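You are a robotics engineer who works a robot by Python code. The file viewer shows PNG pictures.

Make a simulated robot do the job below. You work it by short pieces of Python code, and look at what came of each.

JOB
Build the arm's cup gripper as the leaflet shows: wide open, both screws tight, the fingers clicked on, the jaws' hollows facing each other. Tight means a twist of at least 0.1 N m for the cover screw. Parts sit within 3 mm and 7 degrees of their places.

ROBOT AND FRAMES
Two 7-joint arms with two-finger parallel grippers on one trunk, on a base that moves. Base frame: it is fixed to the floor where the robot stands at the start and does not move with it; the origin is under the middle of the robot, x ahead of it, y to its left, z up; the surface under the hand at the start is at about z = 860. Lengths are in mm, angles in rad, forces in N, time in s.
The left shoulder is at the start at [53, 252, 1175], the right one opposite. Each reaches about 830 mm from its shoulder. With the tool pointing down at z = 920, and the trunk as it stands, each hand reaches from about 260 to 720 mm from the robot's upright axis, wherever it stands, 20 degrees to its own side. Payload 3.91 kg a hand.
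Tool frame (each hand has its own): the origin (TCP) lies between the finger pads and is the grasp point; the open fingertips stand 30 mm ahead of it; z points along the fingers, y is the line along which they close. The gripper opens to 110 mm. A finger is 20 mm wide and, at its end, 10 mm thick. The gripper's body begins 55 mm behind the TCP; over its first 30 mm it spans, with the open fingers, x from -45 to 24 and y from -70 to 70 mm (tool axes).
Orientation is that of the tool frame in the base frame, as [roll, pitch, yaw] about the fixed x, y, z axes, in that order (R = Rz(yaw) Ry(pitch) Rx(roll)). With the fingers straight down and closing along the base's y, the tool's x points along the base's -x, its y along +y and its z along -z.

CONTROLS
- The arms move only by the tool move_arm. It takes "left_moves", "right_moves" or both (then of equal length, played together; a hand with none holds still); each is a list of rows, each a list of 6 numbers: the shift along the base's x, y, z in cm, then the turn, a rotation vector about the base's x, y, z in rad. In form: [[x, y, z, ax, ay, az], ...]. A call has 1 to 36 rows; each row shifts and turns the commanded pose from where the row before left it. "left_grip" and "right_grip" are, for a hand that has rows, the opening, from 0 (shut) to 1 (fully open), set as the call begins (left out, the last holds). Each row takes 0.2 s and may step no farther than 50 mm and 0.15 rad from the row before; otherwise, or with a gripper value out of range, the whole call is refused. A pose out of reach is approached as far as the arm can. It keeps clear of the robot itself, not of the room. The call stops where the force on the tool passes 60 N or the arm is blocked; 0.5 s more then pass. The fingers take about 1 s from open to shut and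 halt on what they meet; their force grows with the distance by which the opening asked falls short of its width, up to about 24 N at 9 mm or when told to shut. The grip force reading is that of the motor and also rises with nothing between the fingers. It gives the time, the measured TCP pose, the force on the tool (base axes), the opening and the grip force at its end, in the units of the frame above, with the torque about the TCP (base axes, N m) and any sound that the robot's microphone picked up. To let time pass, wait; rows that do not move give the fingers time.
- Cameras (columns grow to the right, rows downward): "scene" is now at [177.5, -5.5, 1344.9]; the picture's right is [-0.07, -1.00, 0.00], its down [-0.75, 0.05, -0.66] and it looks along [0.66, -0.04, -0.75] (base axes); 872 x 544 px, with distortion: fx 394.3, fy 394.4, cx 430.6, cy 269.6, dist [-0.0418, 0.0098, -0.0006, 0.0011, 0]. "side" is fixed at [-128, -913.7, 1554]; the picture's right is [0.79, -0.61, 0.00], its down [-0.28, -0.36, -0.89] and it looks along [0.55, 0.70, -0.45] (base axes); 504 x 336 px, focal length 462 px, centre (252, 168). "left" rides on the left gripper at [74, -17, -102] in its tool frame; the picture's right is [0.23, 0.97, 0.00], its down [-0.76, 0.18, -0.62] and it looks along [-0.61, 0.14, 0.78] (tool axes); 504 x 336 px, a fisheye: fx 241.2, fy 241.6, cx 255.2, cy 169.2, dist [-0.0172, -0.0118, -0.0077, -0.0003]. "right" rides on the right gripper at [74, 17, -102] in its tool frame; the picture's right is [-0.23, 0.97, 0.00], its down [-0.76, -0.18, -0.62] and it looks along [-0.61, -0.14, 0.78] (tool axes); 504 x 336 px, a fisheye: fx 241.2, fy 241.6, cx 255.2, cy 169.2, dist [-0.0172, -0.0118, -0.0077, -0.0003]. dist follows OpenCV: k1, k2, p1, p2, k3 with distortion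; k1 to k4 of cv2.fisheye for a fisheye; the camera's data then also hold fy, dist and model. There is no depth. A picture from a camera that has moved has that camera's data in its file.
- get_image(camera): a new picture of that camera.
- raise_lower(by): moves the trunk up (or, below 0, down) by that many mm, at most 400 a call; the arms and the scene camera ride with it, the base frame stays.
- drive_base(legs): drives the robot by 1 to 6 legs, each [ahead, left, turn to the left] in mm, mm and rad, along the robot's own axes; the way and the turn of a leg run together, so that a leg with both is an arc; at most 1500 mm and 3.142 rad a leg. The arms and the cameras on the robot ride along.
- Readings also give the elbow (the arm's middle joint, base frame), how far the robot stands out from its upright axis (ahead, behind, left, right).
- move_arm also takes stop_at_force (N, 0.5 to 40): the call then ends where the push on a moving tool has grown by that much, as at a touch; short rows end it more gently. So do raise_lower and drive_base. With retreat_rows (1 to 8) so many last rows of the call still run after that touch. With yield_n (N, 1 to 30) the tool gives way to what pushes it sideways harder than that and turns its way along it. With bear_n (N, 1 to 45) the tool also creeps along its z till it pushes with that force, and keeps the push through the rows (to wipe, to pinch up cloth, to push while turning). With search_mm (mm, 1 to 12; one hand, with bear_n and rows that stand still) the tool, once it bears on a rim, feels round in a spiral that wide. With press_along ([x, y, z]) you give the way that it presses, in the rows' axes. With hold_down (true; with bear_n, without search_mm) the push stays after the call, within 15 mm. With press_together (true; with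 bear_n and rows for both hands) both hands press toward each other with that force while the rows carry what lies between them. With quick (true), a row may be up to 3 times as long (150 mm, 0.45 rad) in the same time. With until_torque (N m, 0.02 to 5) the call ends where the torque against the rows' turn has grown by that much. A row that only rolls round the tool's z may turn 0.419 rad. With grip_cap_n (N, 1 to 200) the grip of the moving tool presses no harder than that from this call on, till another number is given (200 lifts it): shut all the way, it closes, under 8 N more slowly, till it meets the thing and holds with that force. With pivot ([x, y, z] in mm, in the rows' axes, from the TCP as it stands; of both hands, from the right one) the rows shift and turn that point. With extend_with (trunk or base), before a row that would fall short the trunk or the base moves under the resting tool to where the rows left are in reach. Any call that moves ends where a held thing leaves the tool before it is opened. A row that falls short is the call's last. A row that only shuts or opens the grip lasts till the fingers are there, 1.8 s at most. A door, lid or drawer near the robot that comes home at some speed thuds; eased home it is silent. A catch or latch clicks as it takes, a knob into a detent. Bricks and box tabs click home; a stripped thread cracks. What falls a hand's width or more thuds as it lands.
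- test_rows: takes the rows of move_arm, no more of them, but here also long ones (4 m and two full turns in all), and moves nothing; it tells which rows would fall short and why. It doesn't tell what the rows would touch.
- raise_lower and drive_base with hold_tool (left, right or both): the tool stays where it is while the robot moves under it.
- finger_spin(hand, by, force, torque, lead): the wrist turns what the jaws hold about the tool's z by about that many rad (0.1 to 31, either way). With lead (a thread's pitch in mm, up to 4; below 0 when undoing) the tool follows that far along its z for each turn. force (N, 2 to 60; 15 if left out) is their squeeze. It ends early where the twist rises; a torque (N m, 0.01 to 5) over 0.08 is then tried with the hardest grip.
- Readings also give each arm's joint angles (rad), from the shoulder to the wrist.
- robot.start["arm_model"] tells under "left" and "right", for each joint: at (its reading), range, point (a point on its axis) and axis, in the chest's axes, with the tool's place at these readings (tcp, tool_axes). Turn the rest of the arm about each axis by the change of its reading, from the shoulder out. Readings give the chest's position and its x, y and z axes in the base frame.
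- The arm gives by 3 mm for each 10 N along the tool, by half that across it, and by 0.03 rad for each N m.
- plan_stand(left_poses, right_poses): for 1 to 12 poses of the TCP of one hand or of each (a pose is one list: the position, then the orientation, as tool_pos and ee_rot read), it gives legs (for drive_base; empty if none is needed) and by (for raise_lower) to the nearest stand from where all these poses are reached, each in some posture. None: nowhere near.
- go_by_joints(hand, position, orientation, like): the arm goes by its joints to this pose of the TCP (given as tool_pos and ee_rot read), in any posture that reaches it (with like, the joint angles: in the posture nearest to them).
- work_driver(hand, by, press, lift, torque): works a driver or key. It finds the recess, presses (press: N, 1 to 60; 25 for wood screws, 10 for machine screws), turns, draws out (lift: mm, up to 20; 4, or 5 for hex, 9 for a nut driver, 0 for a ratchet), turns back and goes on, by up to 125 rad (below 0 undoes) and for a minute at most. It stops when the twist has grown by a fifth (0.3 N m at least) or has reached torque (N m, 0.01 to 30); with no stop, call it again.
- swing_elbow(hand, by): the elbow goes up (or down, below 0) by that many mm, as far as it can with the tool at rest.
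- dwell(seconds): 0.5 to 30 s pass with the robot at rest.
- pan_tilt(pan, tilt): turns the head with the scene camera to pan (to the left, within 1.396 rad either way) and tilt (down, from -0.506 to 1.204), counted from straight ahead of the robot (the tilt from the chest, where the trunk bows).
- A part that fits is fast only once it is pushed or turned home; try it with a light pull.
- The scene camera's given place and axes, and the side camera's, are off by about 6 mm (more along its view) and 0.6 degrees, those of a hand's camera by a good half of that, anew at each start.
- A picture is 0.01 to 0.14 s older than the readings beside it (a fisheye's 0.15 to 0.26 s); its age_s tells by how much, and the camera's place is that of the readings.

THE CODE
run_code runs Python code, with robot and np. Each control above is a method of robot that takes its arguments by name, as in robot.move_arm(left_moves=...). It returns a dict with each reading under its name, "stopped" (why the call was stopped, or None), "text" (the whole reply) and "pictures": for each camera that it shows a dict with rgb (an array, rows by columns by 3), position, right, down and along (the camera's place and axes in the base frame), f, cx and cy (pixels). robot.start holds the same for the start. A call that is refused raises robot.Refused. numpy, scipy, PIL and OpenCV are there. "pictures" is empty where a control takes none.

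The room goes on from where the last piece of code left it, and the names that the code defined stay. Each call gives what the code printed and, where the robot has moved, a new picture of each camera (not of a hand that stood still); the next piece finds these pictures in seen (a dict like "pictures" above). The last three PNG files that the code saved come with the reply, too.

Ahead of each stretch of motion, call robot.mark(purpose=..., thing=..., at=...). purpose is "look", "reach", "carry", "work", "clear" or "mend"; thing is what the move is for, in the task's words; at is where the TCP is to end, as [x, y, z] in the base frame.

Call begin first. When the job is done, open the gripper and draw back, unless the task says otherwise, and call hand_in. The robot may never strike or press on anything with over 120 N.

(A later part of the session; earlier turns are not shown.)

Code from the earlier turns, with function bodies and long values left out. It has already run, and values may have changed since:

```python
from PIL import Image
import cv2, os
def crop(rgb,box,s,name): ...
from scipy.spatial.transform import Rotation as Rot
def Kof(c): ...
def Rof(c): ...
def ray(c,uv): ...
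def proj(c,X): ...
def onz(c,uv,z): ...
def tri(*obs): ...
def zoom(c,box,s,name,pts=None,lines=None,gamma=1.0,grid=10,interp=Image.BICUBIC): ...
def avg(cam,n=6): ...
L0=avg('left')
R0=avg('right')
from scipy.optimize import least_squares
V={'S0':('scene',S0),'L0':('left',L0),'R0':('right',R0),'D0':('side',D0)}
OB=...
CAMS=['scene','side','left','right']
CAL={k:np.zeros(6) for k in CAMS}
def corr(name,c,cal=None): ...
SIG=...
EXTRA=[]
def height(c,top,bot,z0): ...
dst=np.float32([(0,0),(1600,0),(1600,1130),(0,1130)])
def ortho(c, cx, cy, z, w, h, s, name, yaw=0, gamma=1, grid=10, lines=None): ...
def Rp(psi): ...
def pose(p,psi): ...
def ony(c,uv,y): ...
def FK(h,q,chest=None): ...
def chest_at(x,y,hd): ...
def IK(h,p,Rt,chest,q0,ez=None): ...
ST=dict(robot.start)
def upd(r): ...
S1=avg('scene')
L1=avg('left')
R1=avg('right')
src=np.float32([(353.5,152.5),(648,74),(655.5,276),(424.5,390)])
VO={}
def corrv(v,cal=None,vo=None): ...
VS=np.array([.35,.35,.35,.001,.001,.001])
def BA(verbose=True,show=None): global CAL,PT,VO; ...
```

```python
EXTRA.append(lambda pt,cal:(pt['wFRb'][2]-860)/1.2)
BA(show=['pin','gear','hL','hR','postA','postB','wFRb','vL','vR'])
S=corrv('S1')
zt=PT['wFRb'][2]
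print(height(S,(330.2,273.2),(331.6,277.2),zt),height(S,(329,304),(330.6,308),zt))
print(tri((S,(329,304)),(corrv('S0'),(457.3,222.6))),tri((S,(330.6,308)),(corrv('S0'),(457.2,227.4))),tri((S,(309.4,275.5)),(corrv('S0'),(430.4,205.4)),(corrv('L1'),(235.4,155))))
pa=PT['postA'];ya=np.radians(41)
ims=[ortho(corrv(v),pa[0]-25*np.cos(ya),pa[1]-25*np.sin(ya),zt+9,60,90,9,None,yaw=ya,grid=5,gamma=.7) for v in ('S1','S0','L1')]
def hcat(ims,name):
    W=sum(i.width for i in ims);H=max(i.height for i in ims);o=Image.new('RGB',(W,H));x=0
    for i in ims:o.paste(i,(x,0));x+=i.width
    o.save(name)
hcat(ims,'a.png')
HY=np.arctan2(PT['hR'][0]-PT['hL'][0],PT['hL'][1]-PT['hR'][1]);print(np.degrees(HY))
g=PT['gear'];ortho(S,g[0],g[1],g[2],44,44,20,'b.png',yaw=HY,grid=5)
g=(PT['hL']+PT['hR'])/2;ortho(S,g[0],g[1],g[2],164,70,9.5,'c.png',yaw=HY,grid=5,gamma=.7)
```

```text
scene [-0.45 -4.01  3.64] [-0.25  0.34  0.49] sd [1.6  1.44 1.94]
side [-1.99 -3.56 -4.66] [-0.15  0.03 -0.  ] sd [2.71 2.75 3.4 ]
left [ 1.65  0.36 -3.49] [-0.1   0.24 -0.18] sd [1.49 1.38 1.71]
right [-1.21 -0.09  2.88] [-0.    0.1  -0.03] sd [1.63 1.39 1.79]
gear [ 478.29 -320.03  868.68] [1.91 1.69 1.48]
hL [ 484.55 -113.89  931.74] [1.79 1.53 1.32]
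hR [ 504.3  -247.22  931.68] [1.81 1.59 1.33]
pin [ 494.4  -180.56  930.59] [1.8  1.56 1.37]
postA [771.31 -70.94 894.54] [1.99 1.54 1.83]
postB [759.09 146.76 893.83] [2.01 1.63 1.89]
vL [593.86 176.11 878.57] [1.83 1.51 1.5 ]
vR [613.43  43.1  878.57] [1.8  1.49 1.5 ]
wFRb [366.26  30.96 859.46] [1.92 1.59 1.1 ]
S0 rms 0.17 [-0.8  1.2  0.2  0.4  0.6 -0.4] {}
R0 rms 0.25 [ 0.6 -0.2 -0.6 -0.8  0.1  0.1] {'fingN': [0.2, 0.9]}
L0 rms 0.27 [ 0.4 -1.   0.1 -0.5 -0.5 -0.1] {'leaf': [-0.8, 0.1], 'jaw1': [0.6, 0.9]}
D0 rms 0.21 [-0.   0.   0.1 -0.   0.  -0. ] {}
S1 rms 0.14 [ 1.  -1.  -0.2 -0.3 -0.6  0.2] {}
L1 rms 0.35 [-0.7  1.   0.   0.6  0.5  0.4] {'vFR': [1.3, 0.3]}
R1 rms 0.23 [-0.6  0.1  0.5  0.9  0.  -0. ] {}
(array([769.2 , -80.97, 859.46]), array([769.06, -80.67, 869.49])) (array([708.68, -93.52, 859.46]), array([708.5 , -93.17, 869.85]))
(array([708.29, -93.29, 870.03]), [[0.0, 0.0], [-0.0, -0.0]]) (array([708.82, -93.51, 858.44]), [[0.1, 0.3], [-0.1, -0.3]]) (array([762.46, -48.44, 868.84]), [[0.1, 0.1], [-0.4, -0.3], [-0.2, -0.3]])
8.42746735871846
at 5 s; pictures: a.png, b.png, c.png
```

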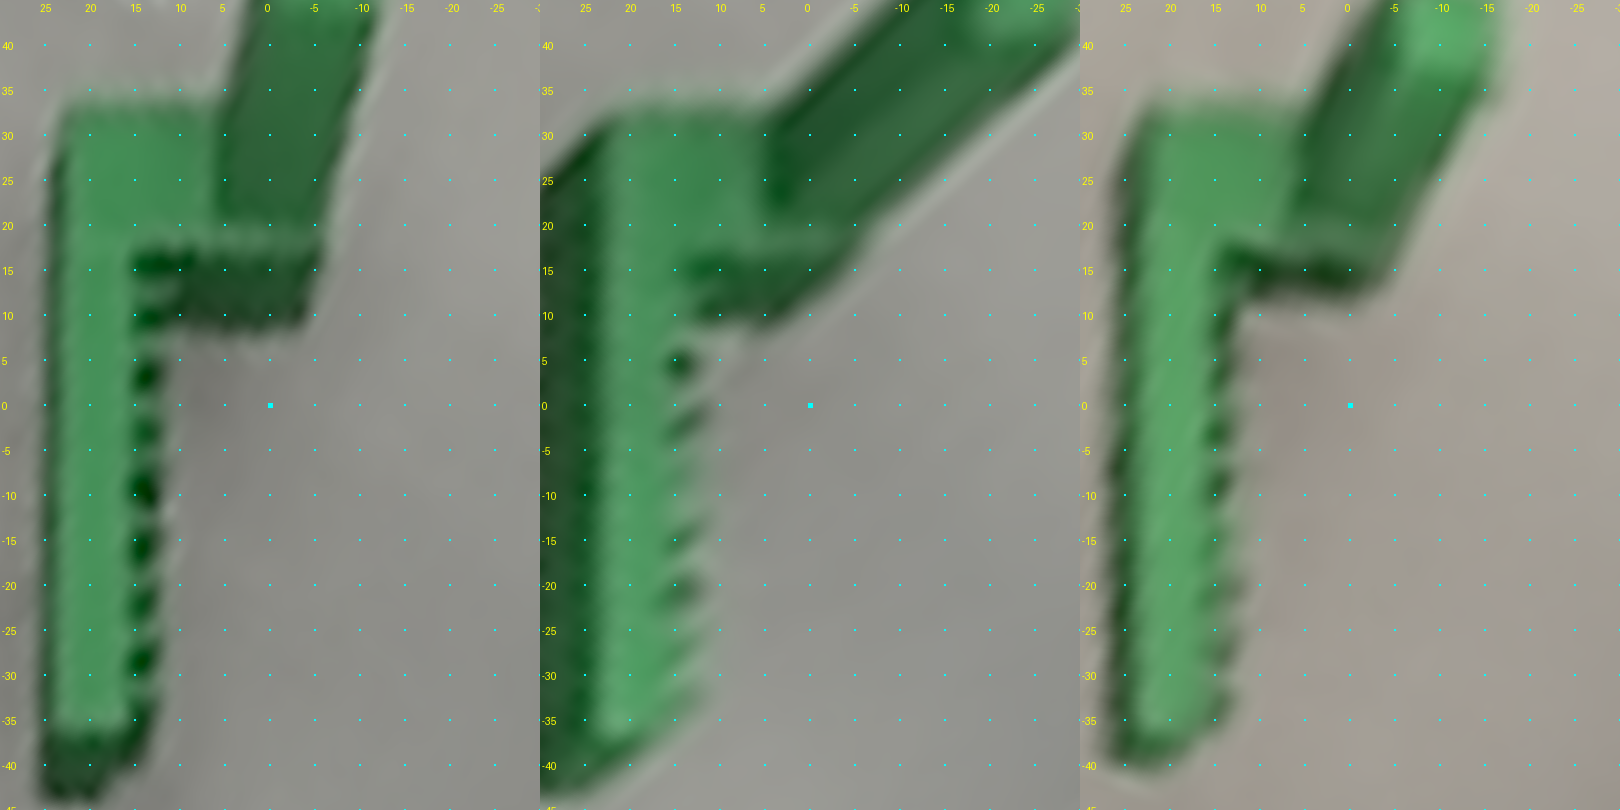

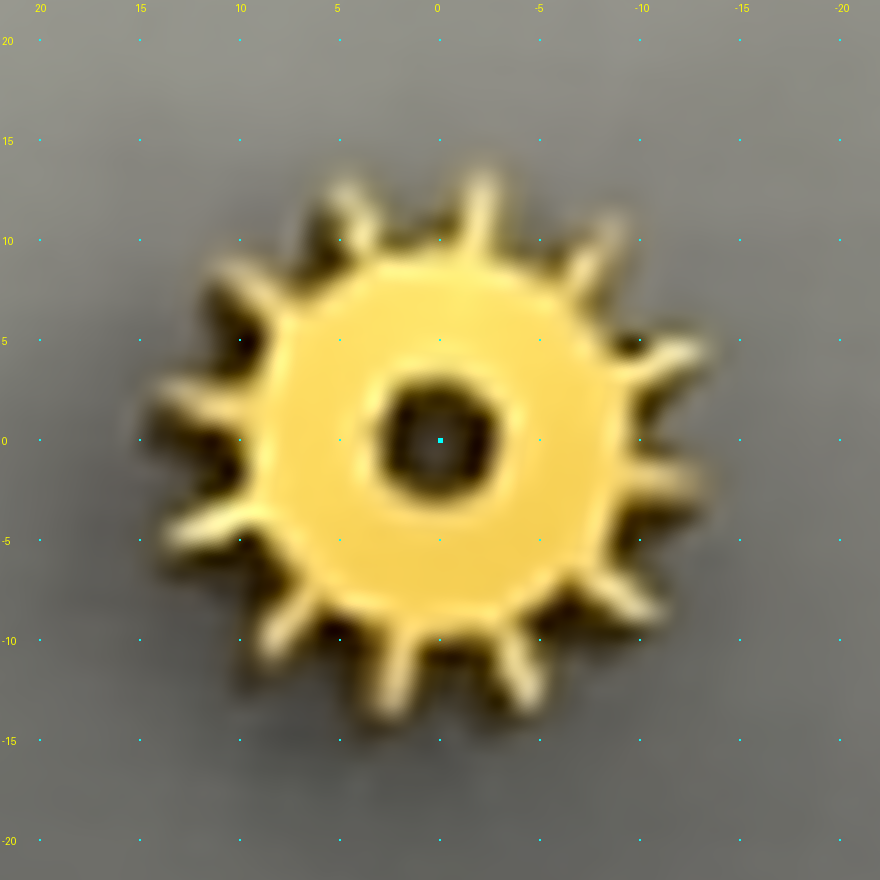

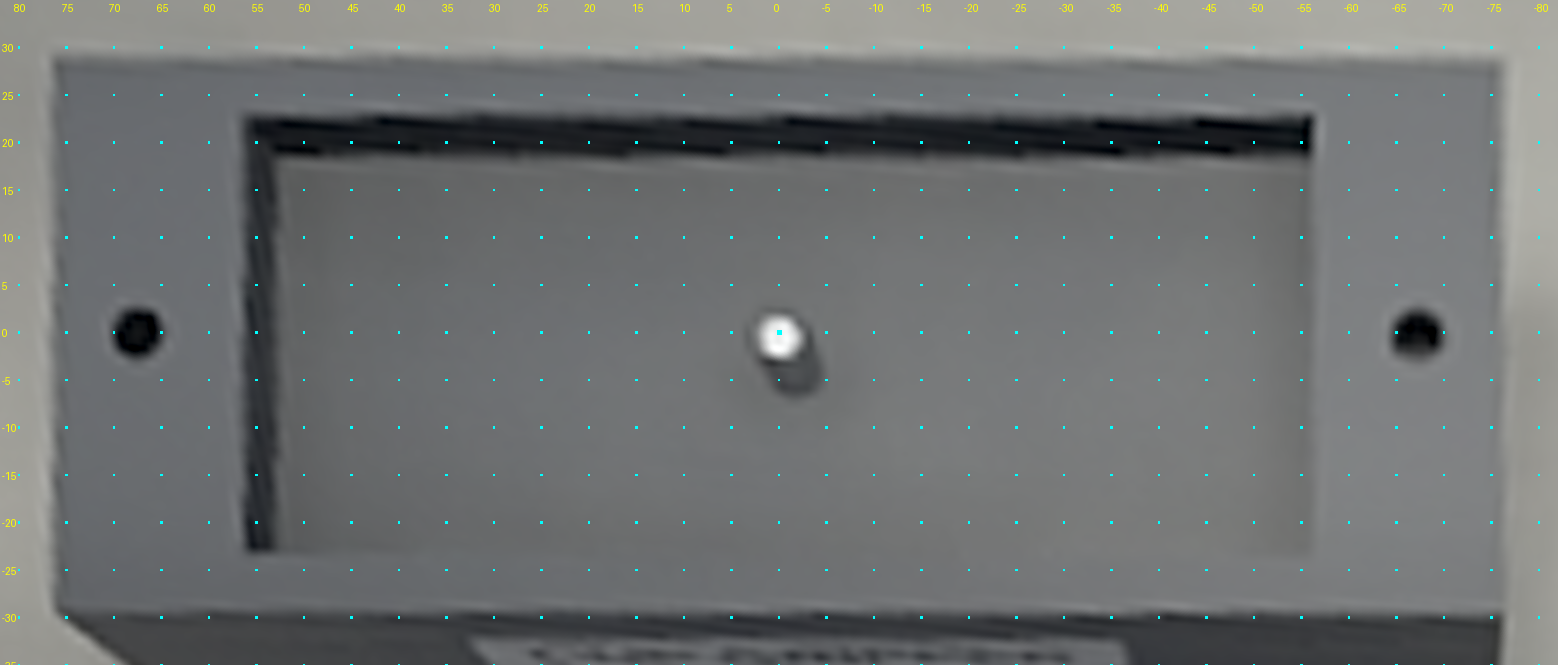

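```python
from scipy.interpolate import PchipInterpolator
def cur(h): return np.array(ST[h+'_tool_pos'],float),Rot.from_euler('xyz',ST[h+'_ee_rot'])
def psi_of(Rt):
    y=Rt.as_matrix()[:,1]; return np.degrees(np.arctan2(-y[0],y[1]))
def rows_for(h,way,n=None,vmax=38,wmax=.13,start=None):
    # way: list of (position, psi in degrees or None); smooth path, eased in time
    p0,R0_=start or cur(h); s0=psi_of(R0_); tilt=(R0_*Rp(s0).inv()).as_rotvec()
    Q=[np.r_[p0,s0]]
    for p,s in way: Q.append(np.r_[p,Q[-1][3] if s is None else s])
    Q=np.array(Q,float); d=np.diff(Q,axis=0)
    seg=np.maximum(np.maximum(np.linalg.norm(d[:,:3],axis=1)/vmax,np.radians(abs(d[:,3]))/wmax),1e-3)
    u=np.r_[0,np.cumsum(seg)]; f=PchipInterpolator(u/u[-1],Q)
    m=n or max(2,int(np.ceil(u[-1]+2)))
    while True:
        k=np.arange(m); w=np.minimum(1,np.minimum(k+1,m-k)/3.); t=np.r_[0,np.cumsum(w)]/w.sum()
        X=f(t); Rs=[Rot.from_rotvec(tilt*(1-ti))*Rp(x[3]) for x,ti in zip(X,t)]
        rows=np.array([np.r_[(X[i+1,:3]-X[i,:3])/10,(Rs[i+1]*Rs[i].inv()).as_rotvec()] for i in range(m)])
        if n or (np.linalg.norm(rows[:,:3],axis=1).max()<4.9 and np.linalg.norm(rows[:,3:],axis=1).max()<.148): return rows.tolist()
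        m+=1
def rep(r,hs):
    for h in ([hs] if isinstance(hs,str) else hs):
        p,Rt=cur(h); s=psi_of(Rt)
        print(h,'t',ST['time_s'],'pos',p,'psi %.2f'%s,'tilt',np.degrees((Rt*Rp(s).inv()).as_rotvec())[:2],'F',ST[h+'_contact_force'],'T',ST[h+'_torque'],'w',ST[h+'_width'],'gf',ST[h+'_finger_force'],'\n   q',ST[h+'_joint angles'],'elbow',ST[h+'_elbow'],'chest',ST['chest position'])
    ex={k:v for k,v in r.items() if k not in robot.start}
    print('   stopped:',r['stopped'],ex)
def go(h,way,grip=None,n=None,vmax=38,still=0,**kw):
    a={h+'_moves':rows_for(h,way,n,vmax)+[[0]*6]*still}
    if grip is not None: a[h+'_grip']=grip
    r=upd(robot.move_arm(**a,**kw)); rep(r,h); return r
def rel(h,rows,grip=None,**kw):
    a={h+'_moves':[[x/10 for x in q[:3]]+list(q[3:])+[0]*(6-len(q)) for q in rows]}
    if grip is not None: a[h+'_grip']=grip
    r=upd(robot.move_arm(**a,**kw)); rep(r,h); return r
print('leaflet corner',tri((corrv('S0'),(520.5,75.3)),(corrv('D0'),(333.3,123.5)),(corrv('S1'),(353.5,152.5))))
wl=[((690,-25,1010),-30),((771.3,-71,945),-50)]
wr=[((500,-340,1010),14.1),((478.3,-320,935),14.1)]
rl=rows_for('left',wl);rr=rows_for('right',wr,n=len(rl));print(len(rl))
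print(robot.test_rows(left_moves=rl,right_moves=rr)['text'])
print(robot.test_rows(left_moves=rl+[[0,0,-4.3,0,0,0]]+[[0]*6]*3,right_moves=rr+[[0,0,-4.3,0,0,0],[0,0,9,0,0,0],[1.6,14,0,0,0,.16],[0,0,-3,0,0,0]])['text'])
```

```text
leaflet corner (array([ 715.11, -167.27, 1123.94]), [[-0.1, -0.3], [0.1, -0.1], [0.1, 0.7]])
11
right hand would fall short: row 8, 9, 10 (row 8: joint 2 at its end (1 is at the shoulder); short by 32.0 mm and 0.0 rad; another posture of the arm reaches the last pose; with extend_with the robot looks for a place from which the rows are in reach)
right hand would fall short: row 8, 9, 10, 11, 12, 13, 14, 15 (row 8: joint 2 at its end (1 is at the shoulder); short by 32.0 mm and 0.0 rad; another posture of the arm reaches the last pose; with extend_with the robot looks for a place from which the rows are in reach)
at 5 s; pictures: scene, side
```

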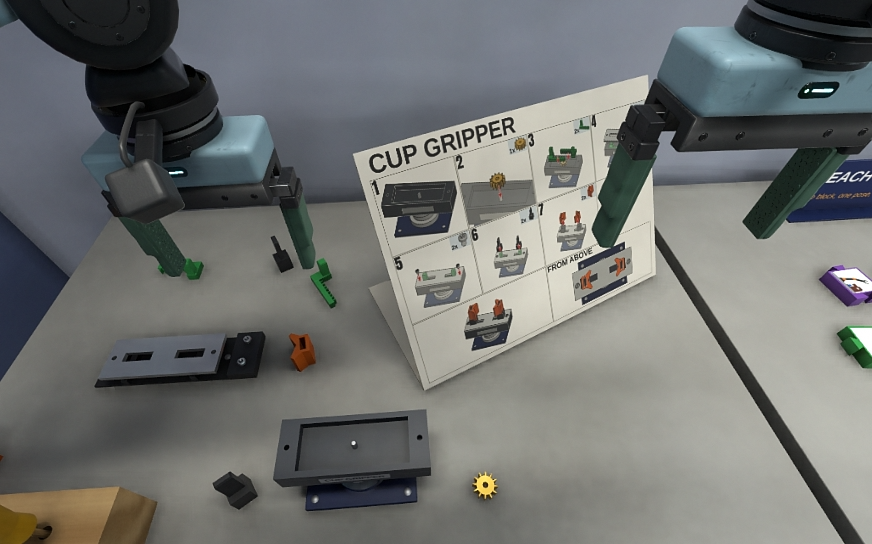

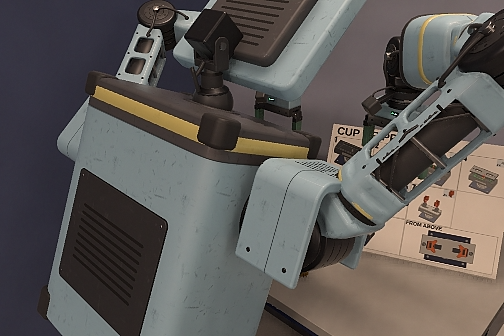

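```python
wl=[((510,-250,1030),-5),((478.3,-320,935),-15.9)]
rl=rows_for('left',wl);print(np.cumsum(np.array(rl)[:,:3],0)*10+cur('left')[0])
print(robot.test_rows(left_moves=rl+[[0,0,-4.4,0,0,0],[0,0,9,0,0,0],[1.6,14,0,0,0,.16],[0,0,-3,0,0,0],[0,0,5,0,0,0],[20,15,0,0,0,-.4],[8,-4,-10,0,0,-.35]])['text'])
def chest(): return (np.array(ST['chest position']),ST['chest axes'])
print(IK('left',np.array([478.3,-320,892]),Rp(-15.9),chest(),np.array(ST['left_joint angles'])))
```

```text
[[ 594.24  -92.35 1104.95]
 [ 581.4  -115.19 1100.2 ]
 [ 563.31 -147.78 1089.82]
 [ 546.69 -178.37 1076.22]
 [ 531.59 -206.97 1060.13]
 [ 518.04 -233.57 1042.32]
 [ 506.09 -258.17 1023.09]
 [ 495.44 -280.77  998.22]
 [ 486.13 -301.39  968.14]
 [ 480.74 -314.02  946.26]
 [ 478.3  -320.    935.  ]]
every row is in reach
(array([ 2.25, -0.17, -2.06,  1.95,  1.66, -0.98,  1.6 ]), np.float64(0.0007558697016287542), array([[ 214.09, -100.51, 1174.38],
       [ 204.15,  -31.22, 1174.49],
       [ 300.09,  -34.12, 1202.05],
       [ 527.28,  -66.7 , 1251.64],
       [ 530.66, -154.86, 1198.83],
       [ 478.35, -319.98, 1082.03],
       [ 478.36, -319.93, 1027.04],
       [ 478.3 , -320.  ,  892.  ]]))
at 5 s; pictures: scene, side
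```

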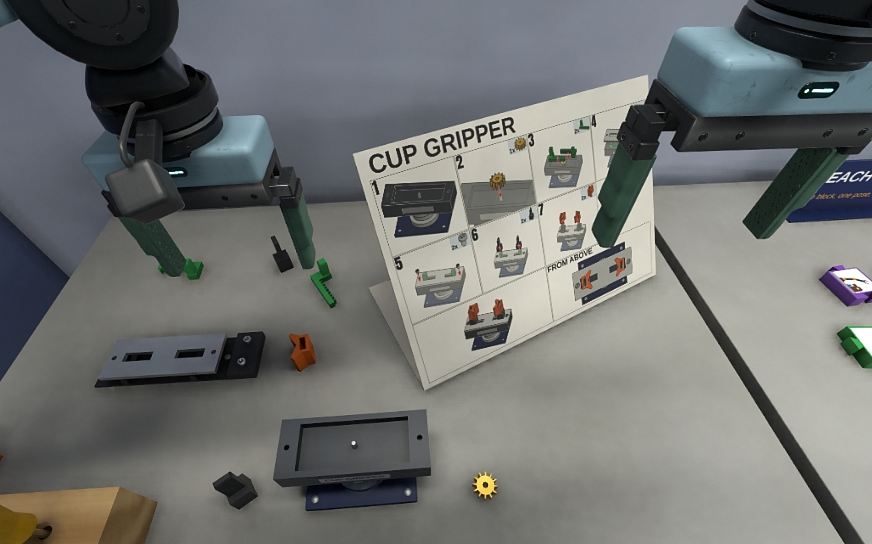

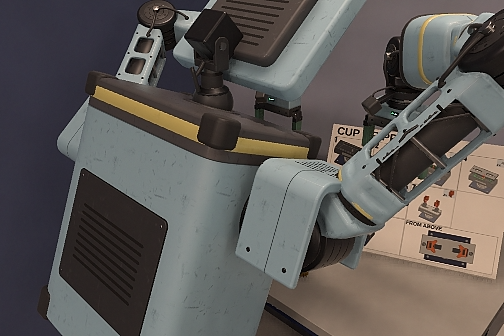

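```python
robot.mark(purpose='reach',thing='pinion',at=[478.3,-320,891.5])
r=go('left',[((497,-280,1020),-10),((478.3,-320,925),-15.9)],grip=46/110)
def shot(name,cam='left',n=4):
    c=avg(cam,n); c['tool']=cur('left'); V[name]=(cam,c); return corrv(name)
c=shot('L2');shot('S2','scene')
zoom(c,(150,20,504,240),4.4,'a.png',grid=10,gamma=.7,pts=proj(c,list(PT.values())))
```

```text
left t 7.8 pos [ 476.9 -320.5  927.9] psi -15.96 tilt [0.33 0.2 ] F [-0.3, -0.2, 0.5] T [-0.01, -0.02, 0.03] w 46.0 gf 0.1 
   q [2.379, -0.171, -2.032, 1.967, 1.801, -0.953, 1.545] elbow [512.1, -69.8, 1290.0] chest [220.6, -281.9, 1184.4]
   stopped: None {"left joints allow a turn about the tool's z of": [4.538, -0.349]}
at 8 s; pictures: scene, left, side, a.png
```

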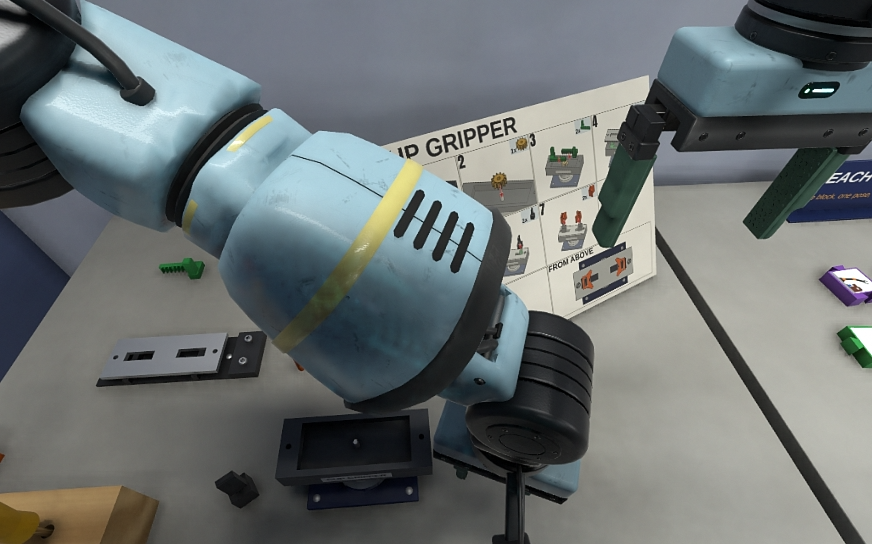

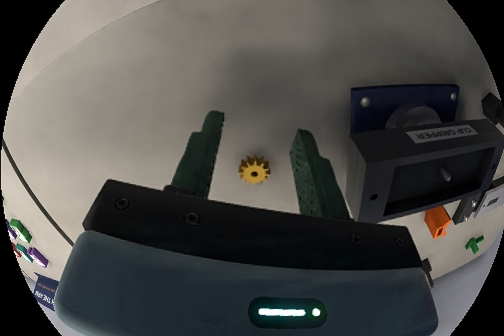

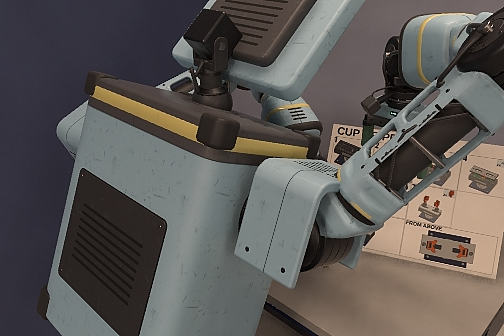

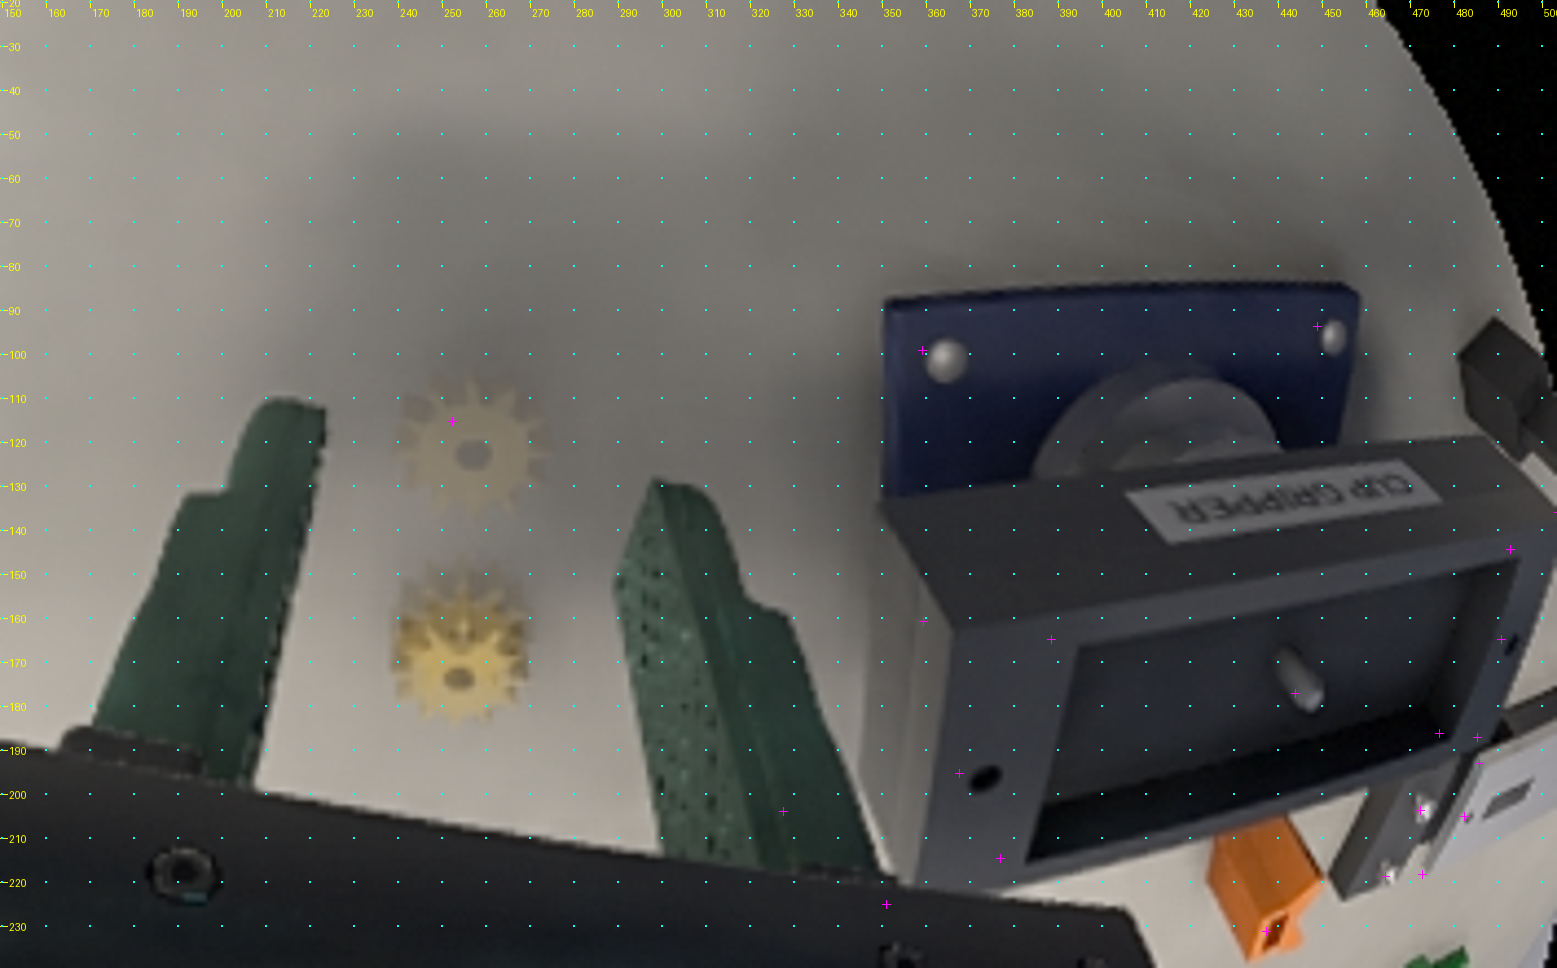

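```python
cs=[robot.get_image(camera='left')['pictures']['left'] for i in range(3)]
for x in cs: print(x['position'],x['along'],x['age_s'])
print(r['pictures'].keys(), r['text'])
ims=[zoom(x,(150,60,400,240),3,None,grid=20,gamma=.7) for x in [r['pictures']['left'],cs[-1]]] if 'left' in r['pictures'] else [zoom(cs[-1],(150,60,400,240),3,None,grid=20,gamma=.7)]
hcat(ims,'a.png')
c=corr('left',cs[-1]); print(onz(c,(254,173.5),869),onz(c,(257,122.8),869),onz(c,(373.5,196.3),931.7),PT['hR'])
c=corrv('S2');zoom(c,(200,380,620,544),3.7,'b.png',grid=20,gamma=.7,pts=proj(c,list(PT.values())))
```

```text
[ 401.7 -317.  1029. ] [ 0.62 -0.03 -0.78] 0.247
[ 401.7 -317.  1029. ] [ 0.62 -0.03 -0.78] 0.247
[ 401.7 -317.  1029. ] [ 0.62 -0.03 -0.78] 0.247
dict_keys([]) time_s: 7.8
left_tool_pos: [476.9, -320.5, 927.9]
left_ee_rot: [3.137, -0.005, 2.863]
left_contact_force: [-0.3, -0.2, 0.5]
left_torque: [-0.01, -0.02, 0.03]
left_width: 46.0
left_finger_force: 0.1
left_joint angles: [2.379, -0.171, -2.032, 1.967, 1.801, -0.953, 1.545]
left_elbow: [512.1, -69.8, 1290.0]
right_tool_pos: [589.8, -437.6, 1176.3]
right_ee_rot: [-3.141, 0.002, -2.998]
right_contact_force: [0.0, -0.4, 0.3]
right_torque: [0.0, -0.01, -0.01]
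right_width: 109.9
right_finger_force: 0.0
right_joint angles: [0.04, 2.527, 0.716, 2.063, -0.728, 1.281, -2.251]
right_elbow: [417.6, -686.7, 1433.6]
left joints allow a turn about the tool's z of: [4.538, -0.349]
trunk travel left (down, up): [-434.0, 80.0]
robot x, y, heading: [182.5, -285.4, 0.147]
stands out: [431.0, 280.0, 315.0, 505.0]
chest position: [220.6, -281.9, 1184.4]
chest axes: [[0.912, 0.1308, -0.3888], [-0.1419, 0.9899, 0.0], [0.3849, 0.0551, 0.9213]]
head pan, tilt: [-0.066, 0.843]
[ 534.03 -321.37  869.  ] [ 484.59 -316.76  869.  ] [ 505.72 -242.34  931.7 ] [ 504.3  -247.22  931.68]
at 8 s; pictures: a.png, b.png
```

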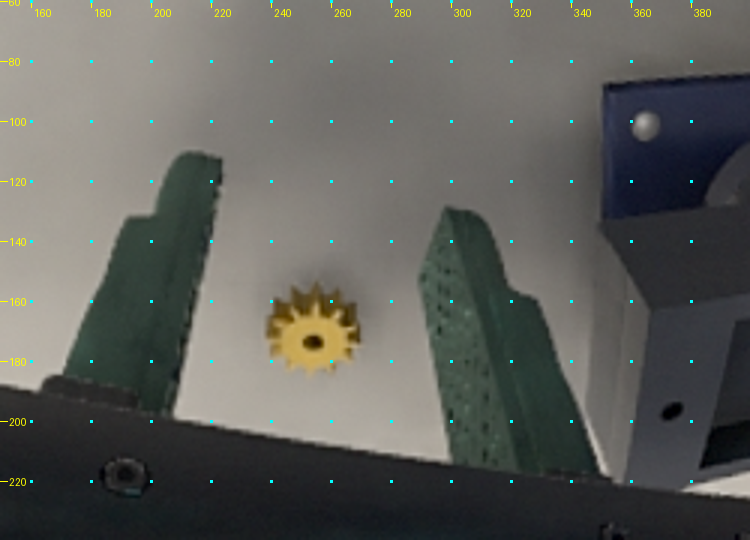

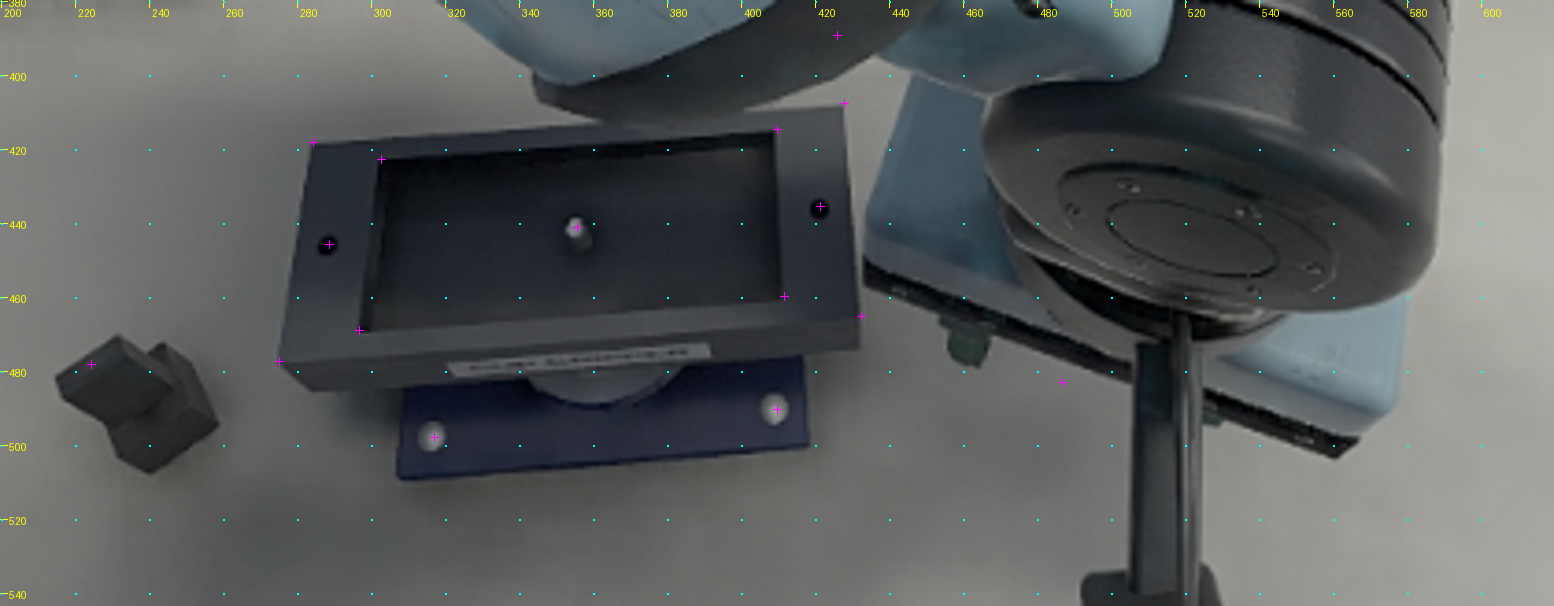

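```python
c=shot('L2')
def t2b(tool,X): return tool[0]+tool[1].apply(X)
def b2t(tool,X): return tool[1].inv().apply(np.array(X)-tool[0])
tl=V['L2'][1]['tool'];tips=t2b(tl,[[10,-23,30],[10,23,30],[-10,23,30],[-10,-23,30]])
print(proj(c,tips),proj(V['L2'][1],tips)); print(b2t(tl,V['L2'][1]['position']),tl[1].inv().apply(Rof(V['L2'][1])).round(4).tolist())
zoom(c,(190,100,330,200),11,'a.png',grid=10,gamma=.6,pts=proj(c,tips))
zoom(c,(340,75,504,245),8,'b.png',grid=10,gamma=.5)
```

```text
[[218.53 112.19]
 [290.39 127.35]
 [281.3  152.47]
 [213.89 139.19]] [[221.22 111.9 ]
 [294.71 127.29]
 [285.32 152.98]
 [216.43 139.59]]
[  73.77  -16.85 -100.81] [[0.2272, 0.9739, 0.0014], [-0.761, 0.1784, -0.6237], [-0.6077, 0.1406, 0.7816]]
at 8 s; pictures: a.png, b.png
```

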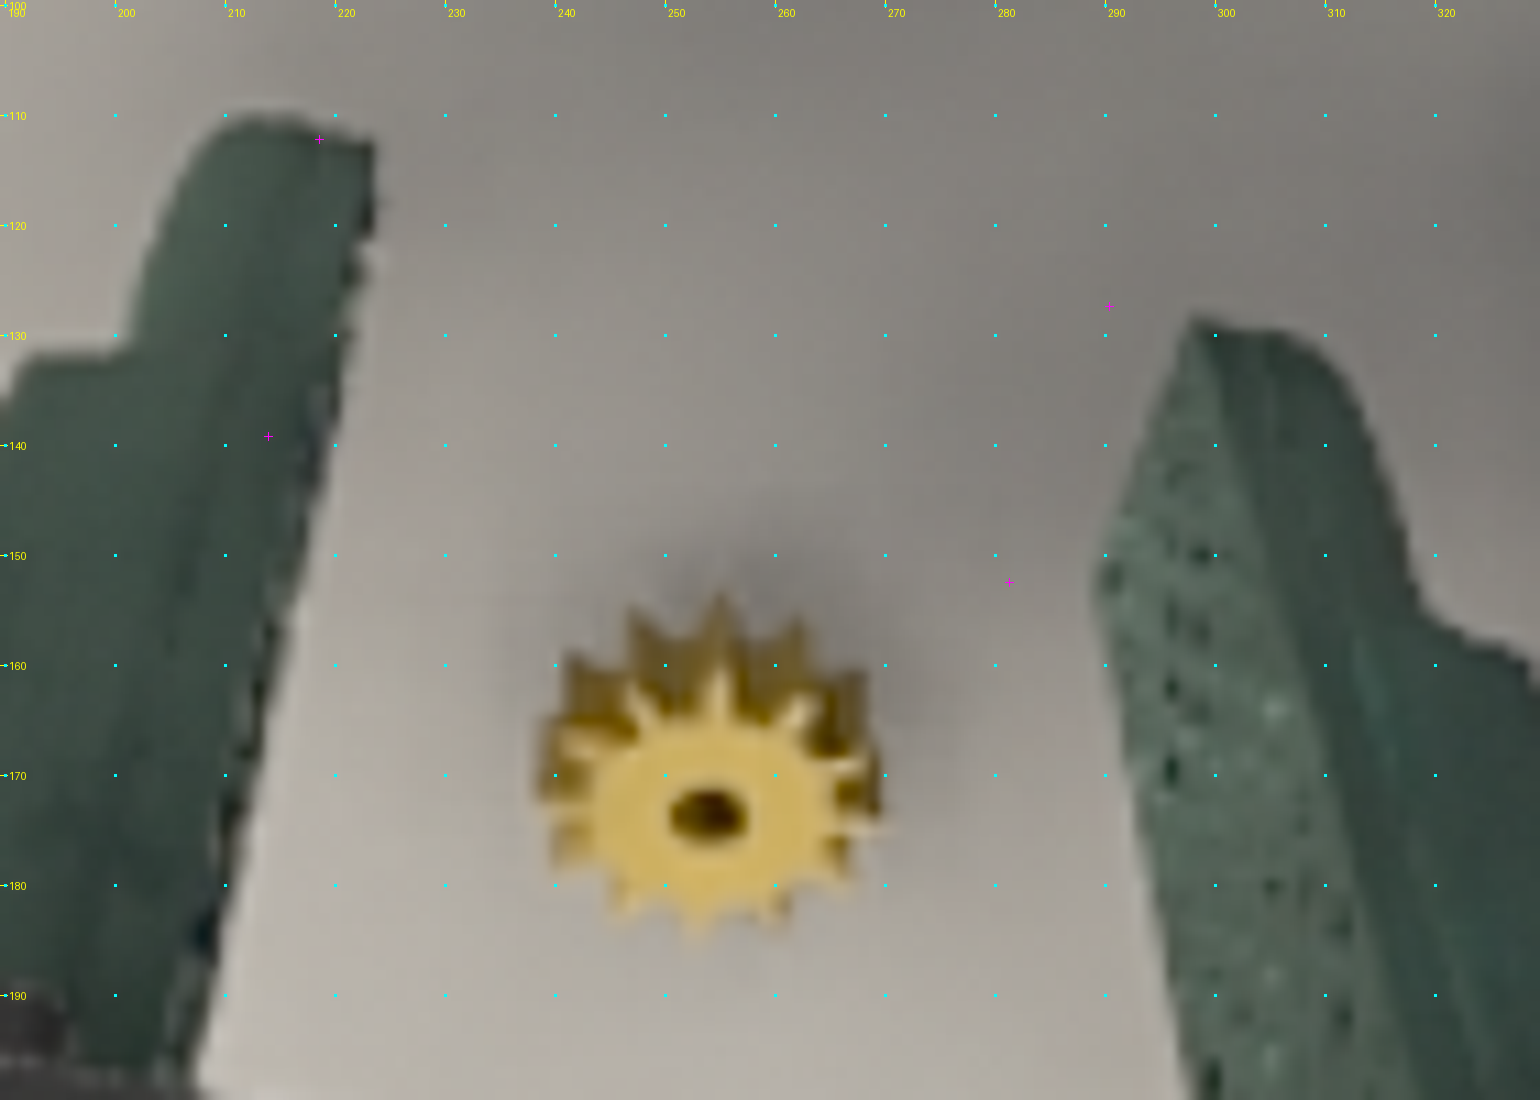

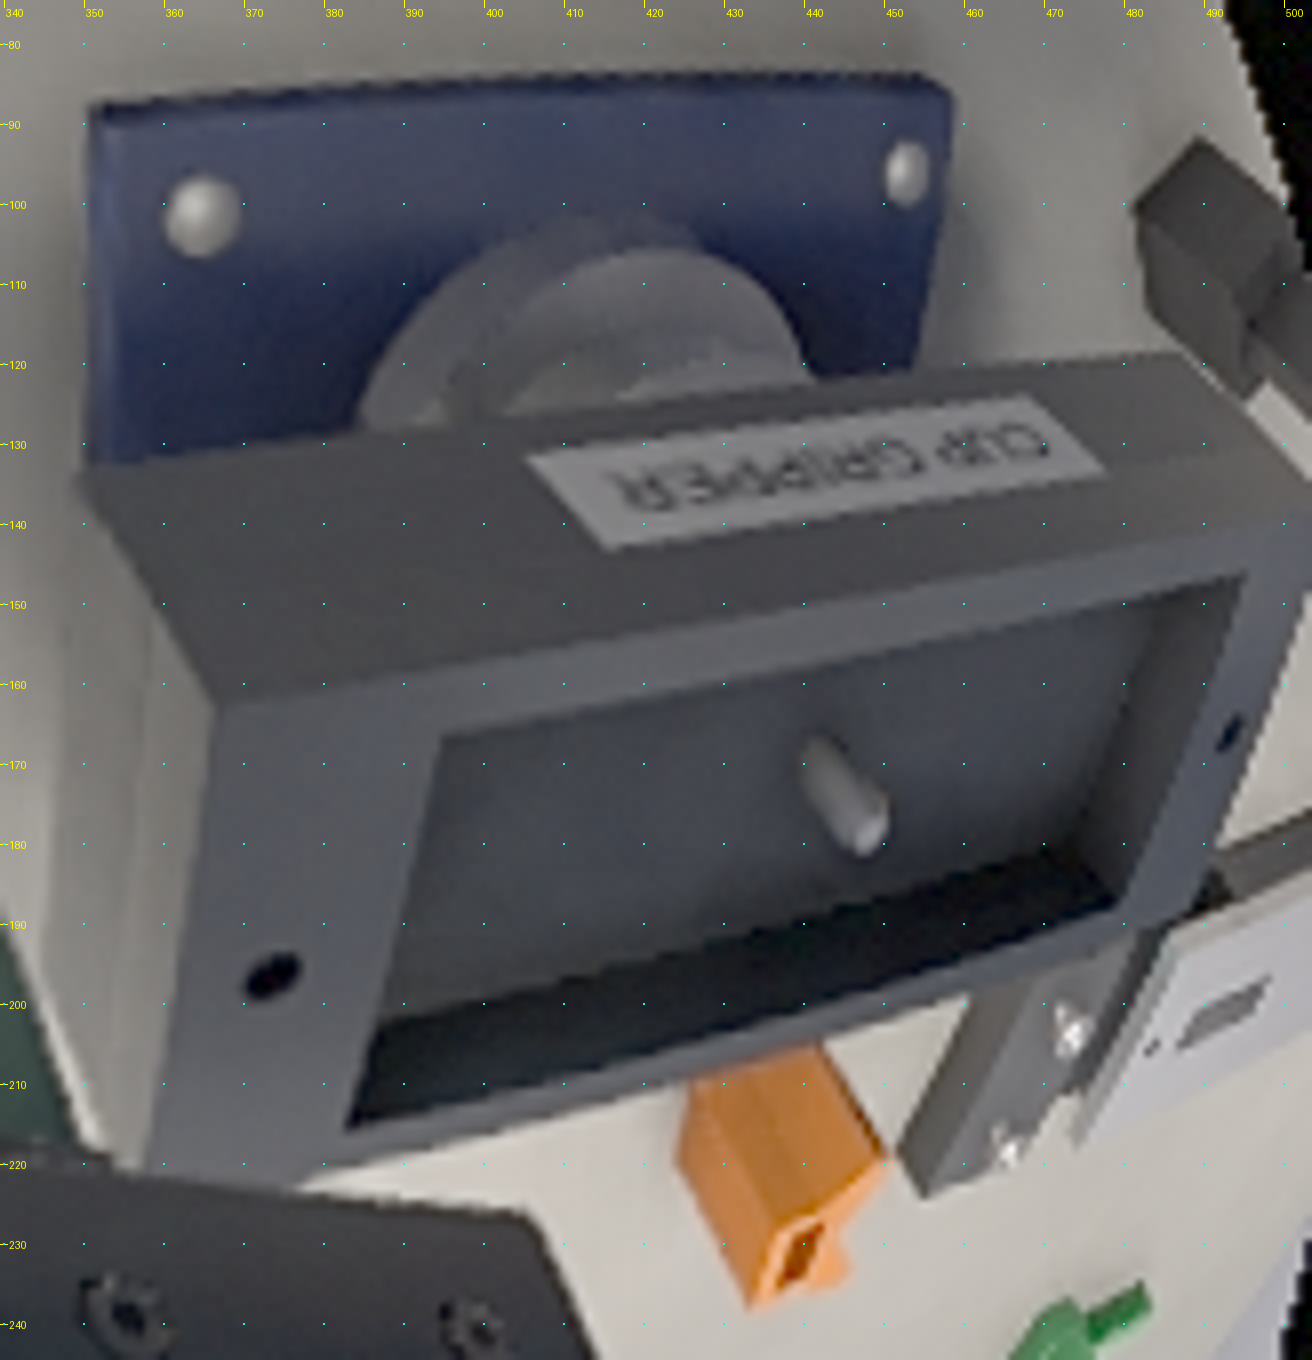

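```python
t0=(np.array(robot.start['left_tool_pos']),Rot.from_euler('xyz',robot.start['left_ee_rot']))
t1=(np.array([600.9,-80.6,1106.6]),Rot.from_euler('xyz',[-3.14,-0.001,-3.0]))
for t,cc in ((t0,L0),(t1,L1)): print(b2t(t,cc['position']),t[1].inv().apply(Rof(cc)).round(4).tolist())
tr=(np.array(robot.start['right_tool_pos']),Rot.from_euler('xyz',robot.start['right_ee_rot']));print(b2t(tr,R0['position']),tr[1].inv().apply(Rof(R0)).round(4).tolist())
MR=np.array([[0.2275,0.9738,0],[-0.7610,0.1778,-0.6239],[-0.6076,0.1419,0.7815]]);u,s,vt=np.linalg.svd(MR);MR=u@vt
MP=np.array([73.9,-17.3,-102.3])
LT=dict(L0);LT['position']=MP;LT['right'],LT['down'],LT['along']=MR
def toolof(c):
    Rt=Rot.from_matrix(Rof(c).T@MR); return (c['position']-Rt.apply(MP),Rt)
print(toolof(V['L2'][1])[0])
TIP=[((1,-23),(223.6,112.2)),((1,23),(298,128.1)),((-1,23),(288.6,151.5)),((1,-54.9),(174.2,104)),((1,54.9),(341.2,139.5)),((-1,54.9),(330.4,161))]
def tipres(pt,cal): return (proj(corr('left',LT,cal),[[9.3*a[0],a[1],30] for a,b in TIP])-np.array([b for a,b in TIP])).ravel()/.6
EXTRA.append(tipres)
OB['L2']=dict(hR=(373.6,196.5),hL=(493.2,166.3),cFR=(366.5,163),pFR=(394.8,166.7),pBR=(382.5,216),pFL=(495.3,146),pBL=(479.2,187.6),bFR=(364.6,101.4),bFL=(452.8,96.1),pin=(448.2,178.3),jaw1=(439.5,231.5),vR=(483.6,205.5))
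BA()
print(tipres(PT,CAL)*.6)
c=corrv('L2');g=onz(c,(253.9,173.7),PT['gear'][2]);print(g)
ortho(c,g[0],g[1],g[2],44,44,20,'b.png',yaw=0,grid=5)
```

```text
[  73.65  -18.57 -102.74] [[0.2241, 0.9746, -0.0015], [-0.7628, 0.1745, -0.6227], [-0.6066, 0.1408, 0.7825]]
[  74.6   -16.11 -101.9 ] [[0.227, 0.9739, -0.0034], [-0.7628, 0.1756, -0.6223], [-0.6055, 0.1438, 0.7828]]
[  74.19   17.91 -103.19] [[-0.2299, 0.9732, 0.0009], [-0.7604, -0.179, -0.6243], [-0.6074, -0.1442, 0.7812]]
[ 477.11 -320.26  926.4 ]
scene [ 0.86 -4.01  9.23] [-0.31  0.36  0.52] sd [0.71 0.94 0.81]
side [-0.03 -2.95  1.38] [-0.22  0.06  0.07] sd [2.33 2.55 2.4 ]
left [-2.37 -0.57  0.48] [-0.06  0.26 -0.16] sd [0.27 0.36 0.62]
right [-1.31  0.01  7.29] [ 0.05  0.08 -0.03] sd [0.87 0.94 0.97]
bFL [ 453.98 -137.53  864.04] [0.56 0.53 0.78]
bFR [ 468.86 -236.69  863.38] [0.58 0.53 0.84]
cBL [ 513.63 -102.61  929.7 ] [0.54 0.49 0.68]
cBR [ 535.8  -252.56  929.63] [0.58 0.55 0.69]
cFL [ 456.68 -110.85  929.56] [0.51 0.49 0.68]
cFR [ 478.52 -261.09  929.59] [0.52 0.5  0.68]
fingF [790.55   1.44 918.01] [1.28 0.75 1.31]
fingN [454.09 -56.21 918.66] [0.63 0.52 0.89]
gear [ 480.29 -320.5   866.96] [0.63 0.62 0.95]
hL [ 486.72 -115.42  929.64] [0.5  0.49 0.66]
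hR [ 506.2  -248.13  929.5 ] [0.54 0.5  0.68]
jaw1 [627.65 -83.25 892.41] [0.66 0.52 0.84]
leaf [ 588.16 -245.91  859.41] [0.69 0.57 0.97]
pBL [ 510.53 -123.49  929.7 ] [0.52 0.49 0.67]
pBR [ 526.94 -233.9   929.67] [0.56 0.5  0.68]
pFL [ 465.48 -129.88  929.92] [0.51 0.51 0.73]
pFR [ 482.08 -240.38  929.61] [0.51 0.5  0.68]
pin [ 496.36 -181.72  928.53] [0.51 0.5  0.7 ]
postA [771.92 -72.96 892.4 ] [1.15 0.64 1.26]
postB [759.9  143.61 891.78] [1.21 0.91 1.31]
red [ 381.97  168.67 1082.88] [0.54 0.55 1.09]
s1 [638.06   2.05 876.95] [0.78 0.61 1.09]
s2 [604.17  -2.7  876.71] [0.73 0.59 1.06]
vBL [622.7  186.07 876.63] [0.83 0.66 0.87]
vBR [644.78  35.49 876.69] [0.75 0.56 0.86]
vFL [564.95 177.72 876.68] [0.74 0.6  0.86]
vFR [587.35  27.02 876.09] [0.8  0.69 1.21]
vL [595.53 172.96 876.67] [0.74 0.6  0.85]
vR [614.93  40.59 876.66] [0.68 0.53 0.84]
wBR [437.49  37.97 927.11] [0.6  0.5  0.94]
wFL [341.46 215.35 926.89] [0.64 0.72 1.45]
wFR [368.38  27.93 927.5 ] [0.67 0.57 1.15]
wFRb [368.72  28.56 858.66] [0.67 0.59 1.01]
yel [ 392.98   86.15 1053.12] [0.49 0.43 0.8 ]
S0 rms 0.16 [ 0.2  0.5  0.1 -0.  -0.  -0.5] {}
R0 rms 0.27 [ 1.3 -0.5 -0.7 -1.  -0.4 -0.2] {'fingN': [0.1, 1.0]}
L0 rms 0.28 [ 0.7 -0.1  0.5 -0.3 -1.1  0.3] {'leaf': [-0.8, 0.0], 'jaw1': [0.7, 0.8]}
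D0 rms 0.22 [ 0.   0.   0.1 -0.1  0.1 -0. ] {}
S1 rms 0.13 [-0.  -0.5 -0.1  0.   0.1  0.3] {}
L1 rms 0.38 [-2.   3.3 -0.   1.6  1.4  0.8] {'vFR': [1.4, 0.3]}
R1 rms 0.24 [-1.2  0.2  0.5  1.   0.6  0.3] {}
L2 rms 0.12 [ 0.5 -1.9 -0.1 -0.8 -0.1 -0.7] {}
[ 0.95  0.24 -0.78 -0.05 -0.35  0.23 -0.43 -0.46  0.03 -0.33  0.1  -0.13]
[ 534.45 -326.31  866.96]
at 8 s; pictures: b.png
```

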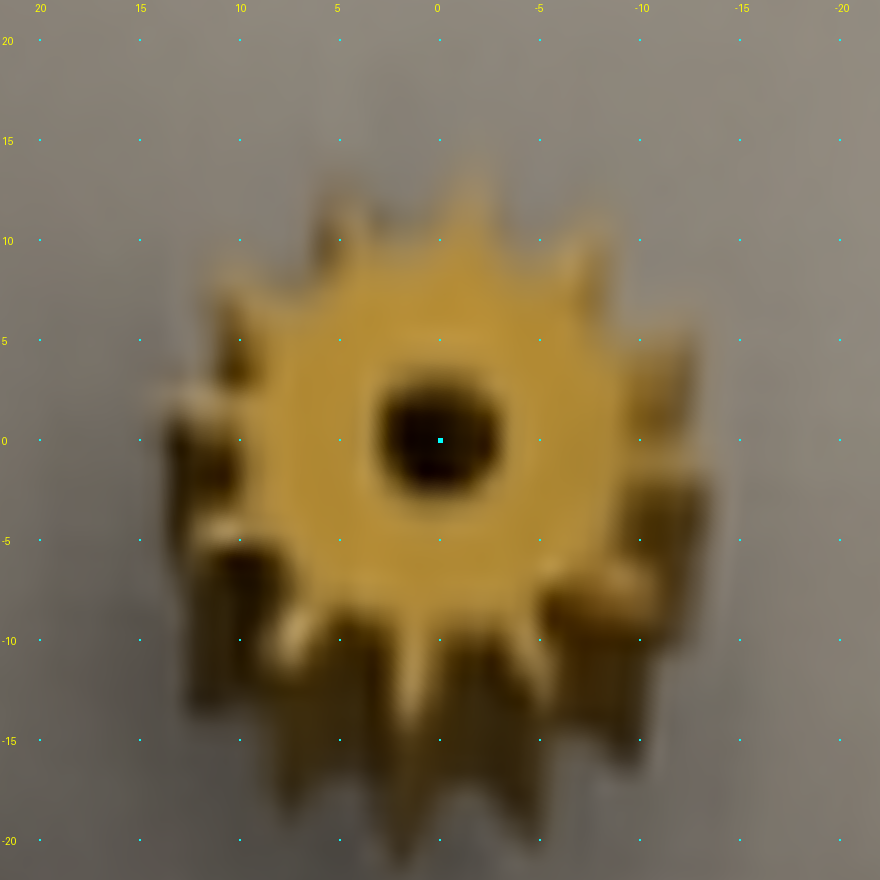

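```python
VS=np.array([.7,.7,.7,.0015,.0015,.0015])
robot.mark(purpose='reach',thing='pinion',at=[534.4,-326.3,890.5])
r=go('left',[((534.4,-326.3,904),-22)])
c=shot('L3')
def TC(v):
    c=dict(LT);c['rgb']=V[v][1]['rgb'];return corr('left',c)
def HC(v):
    # camera in a hand-fixed upright frame: x away (= -tool x), y = tool y, z up, origin TCP
    c=TC(v);F=np.array([-1,1,-1.])
    for k in ('position','right','down','along'): c[k]=c[k]*F
    return c
print(toolof(V['L3'][1])[0])
hcat([zoom(c,(190,80,330,190),6,None,grid=10,gamma=.6,pts=[proj(c,g)]),ortho(HC('L3'),0,0,867-cur('left')[0][2],56,56,12,None,grid=5,gamma=.7)],'a.png')
```

```text
left t 9.4 pos [ 533.3 -323.8  902.2] psi -21.58 tilt [-0.01  0.07] F [-0.3, 0.6, 0.2] T [0.02, -0.01, 0.01] w 46.0 gf 0.0 
   q [2.288, -0.162, -2.086, 1.78, 1.806, -0.969, 1.269] elbow [525.0, -62.8, 1260.9] chest [220.8, -281.0, 1181.4]
   stopped: None {"left joints allow a turn about the tool's z of": [4.189, -0.873]}
[ 532.88 -322.86  901.27]
at 9 s; pictures: scene, left, side, a.png
```

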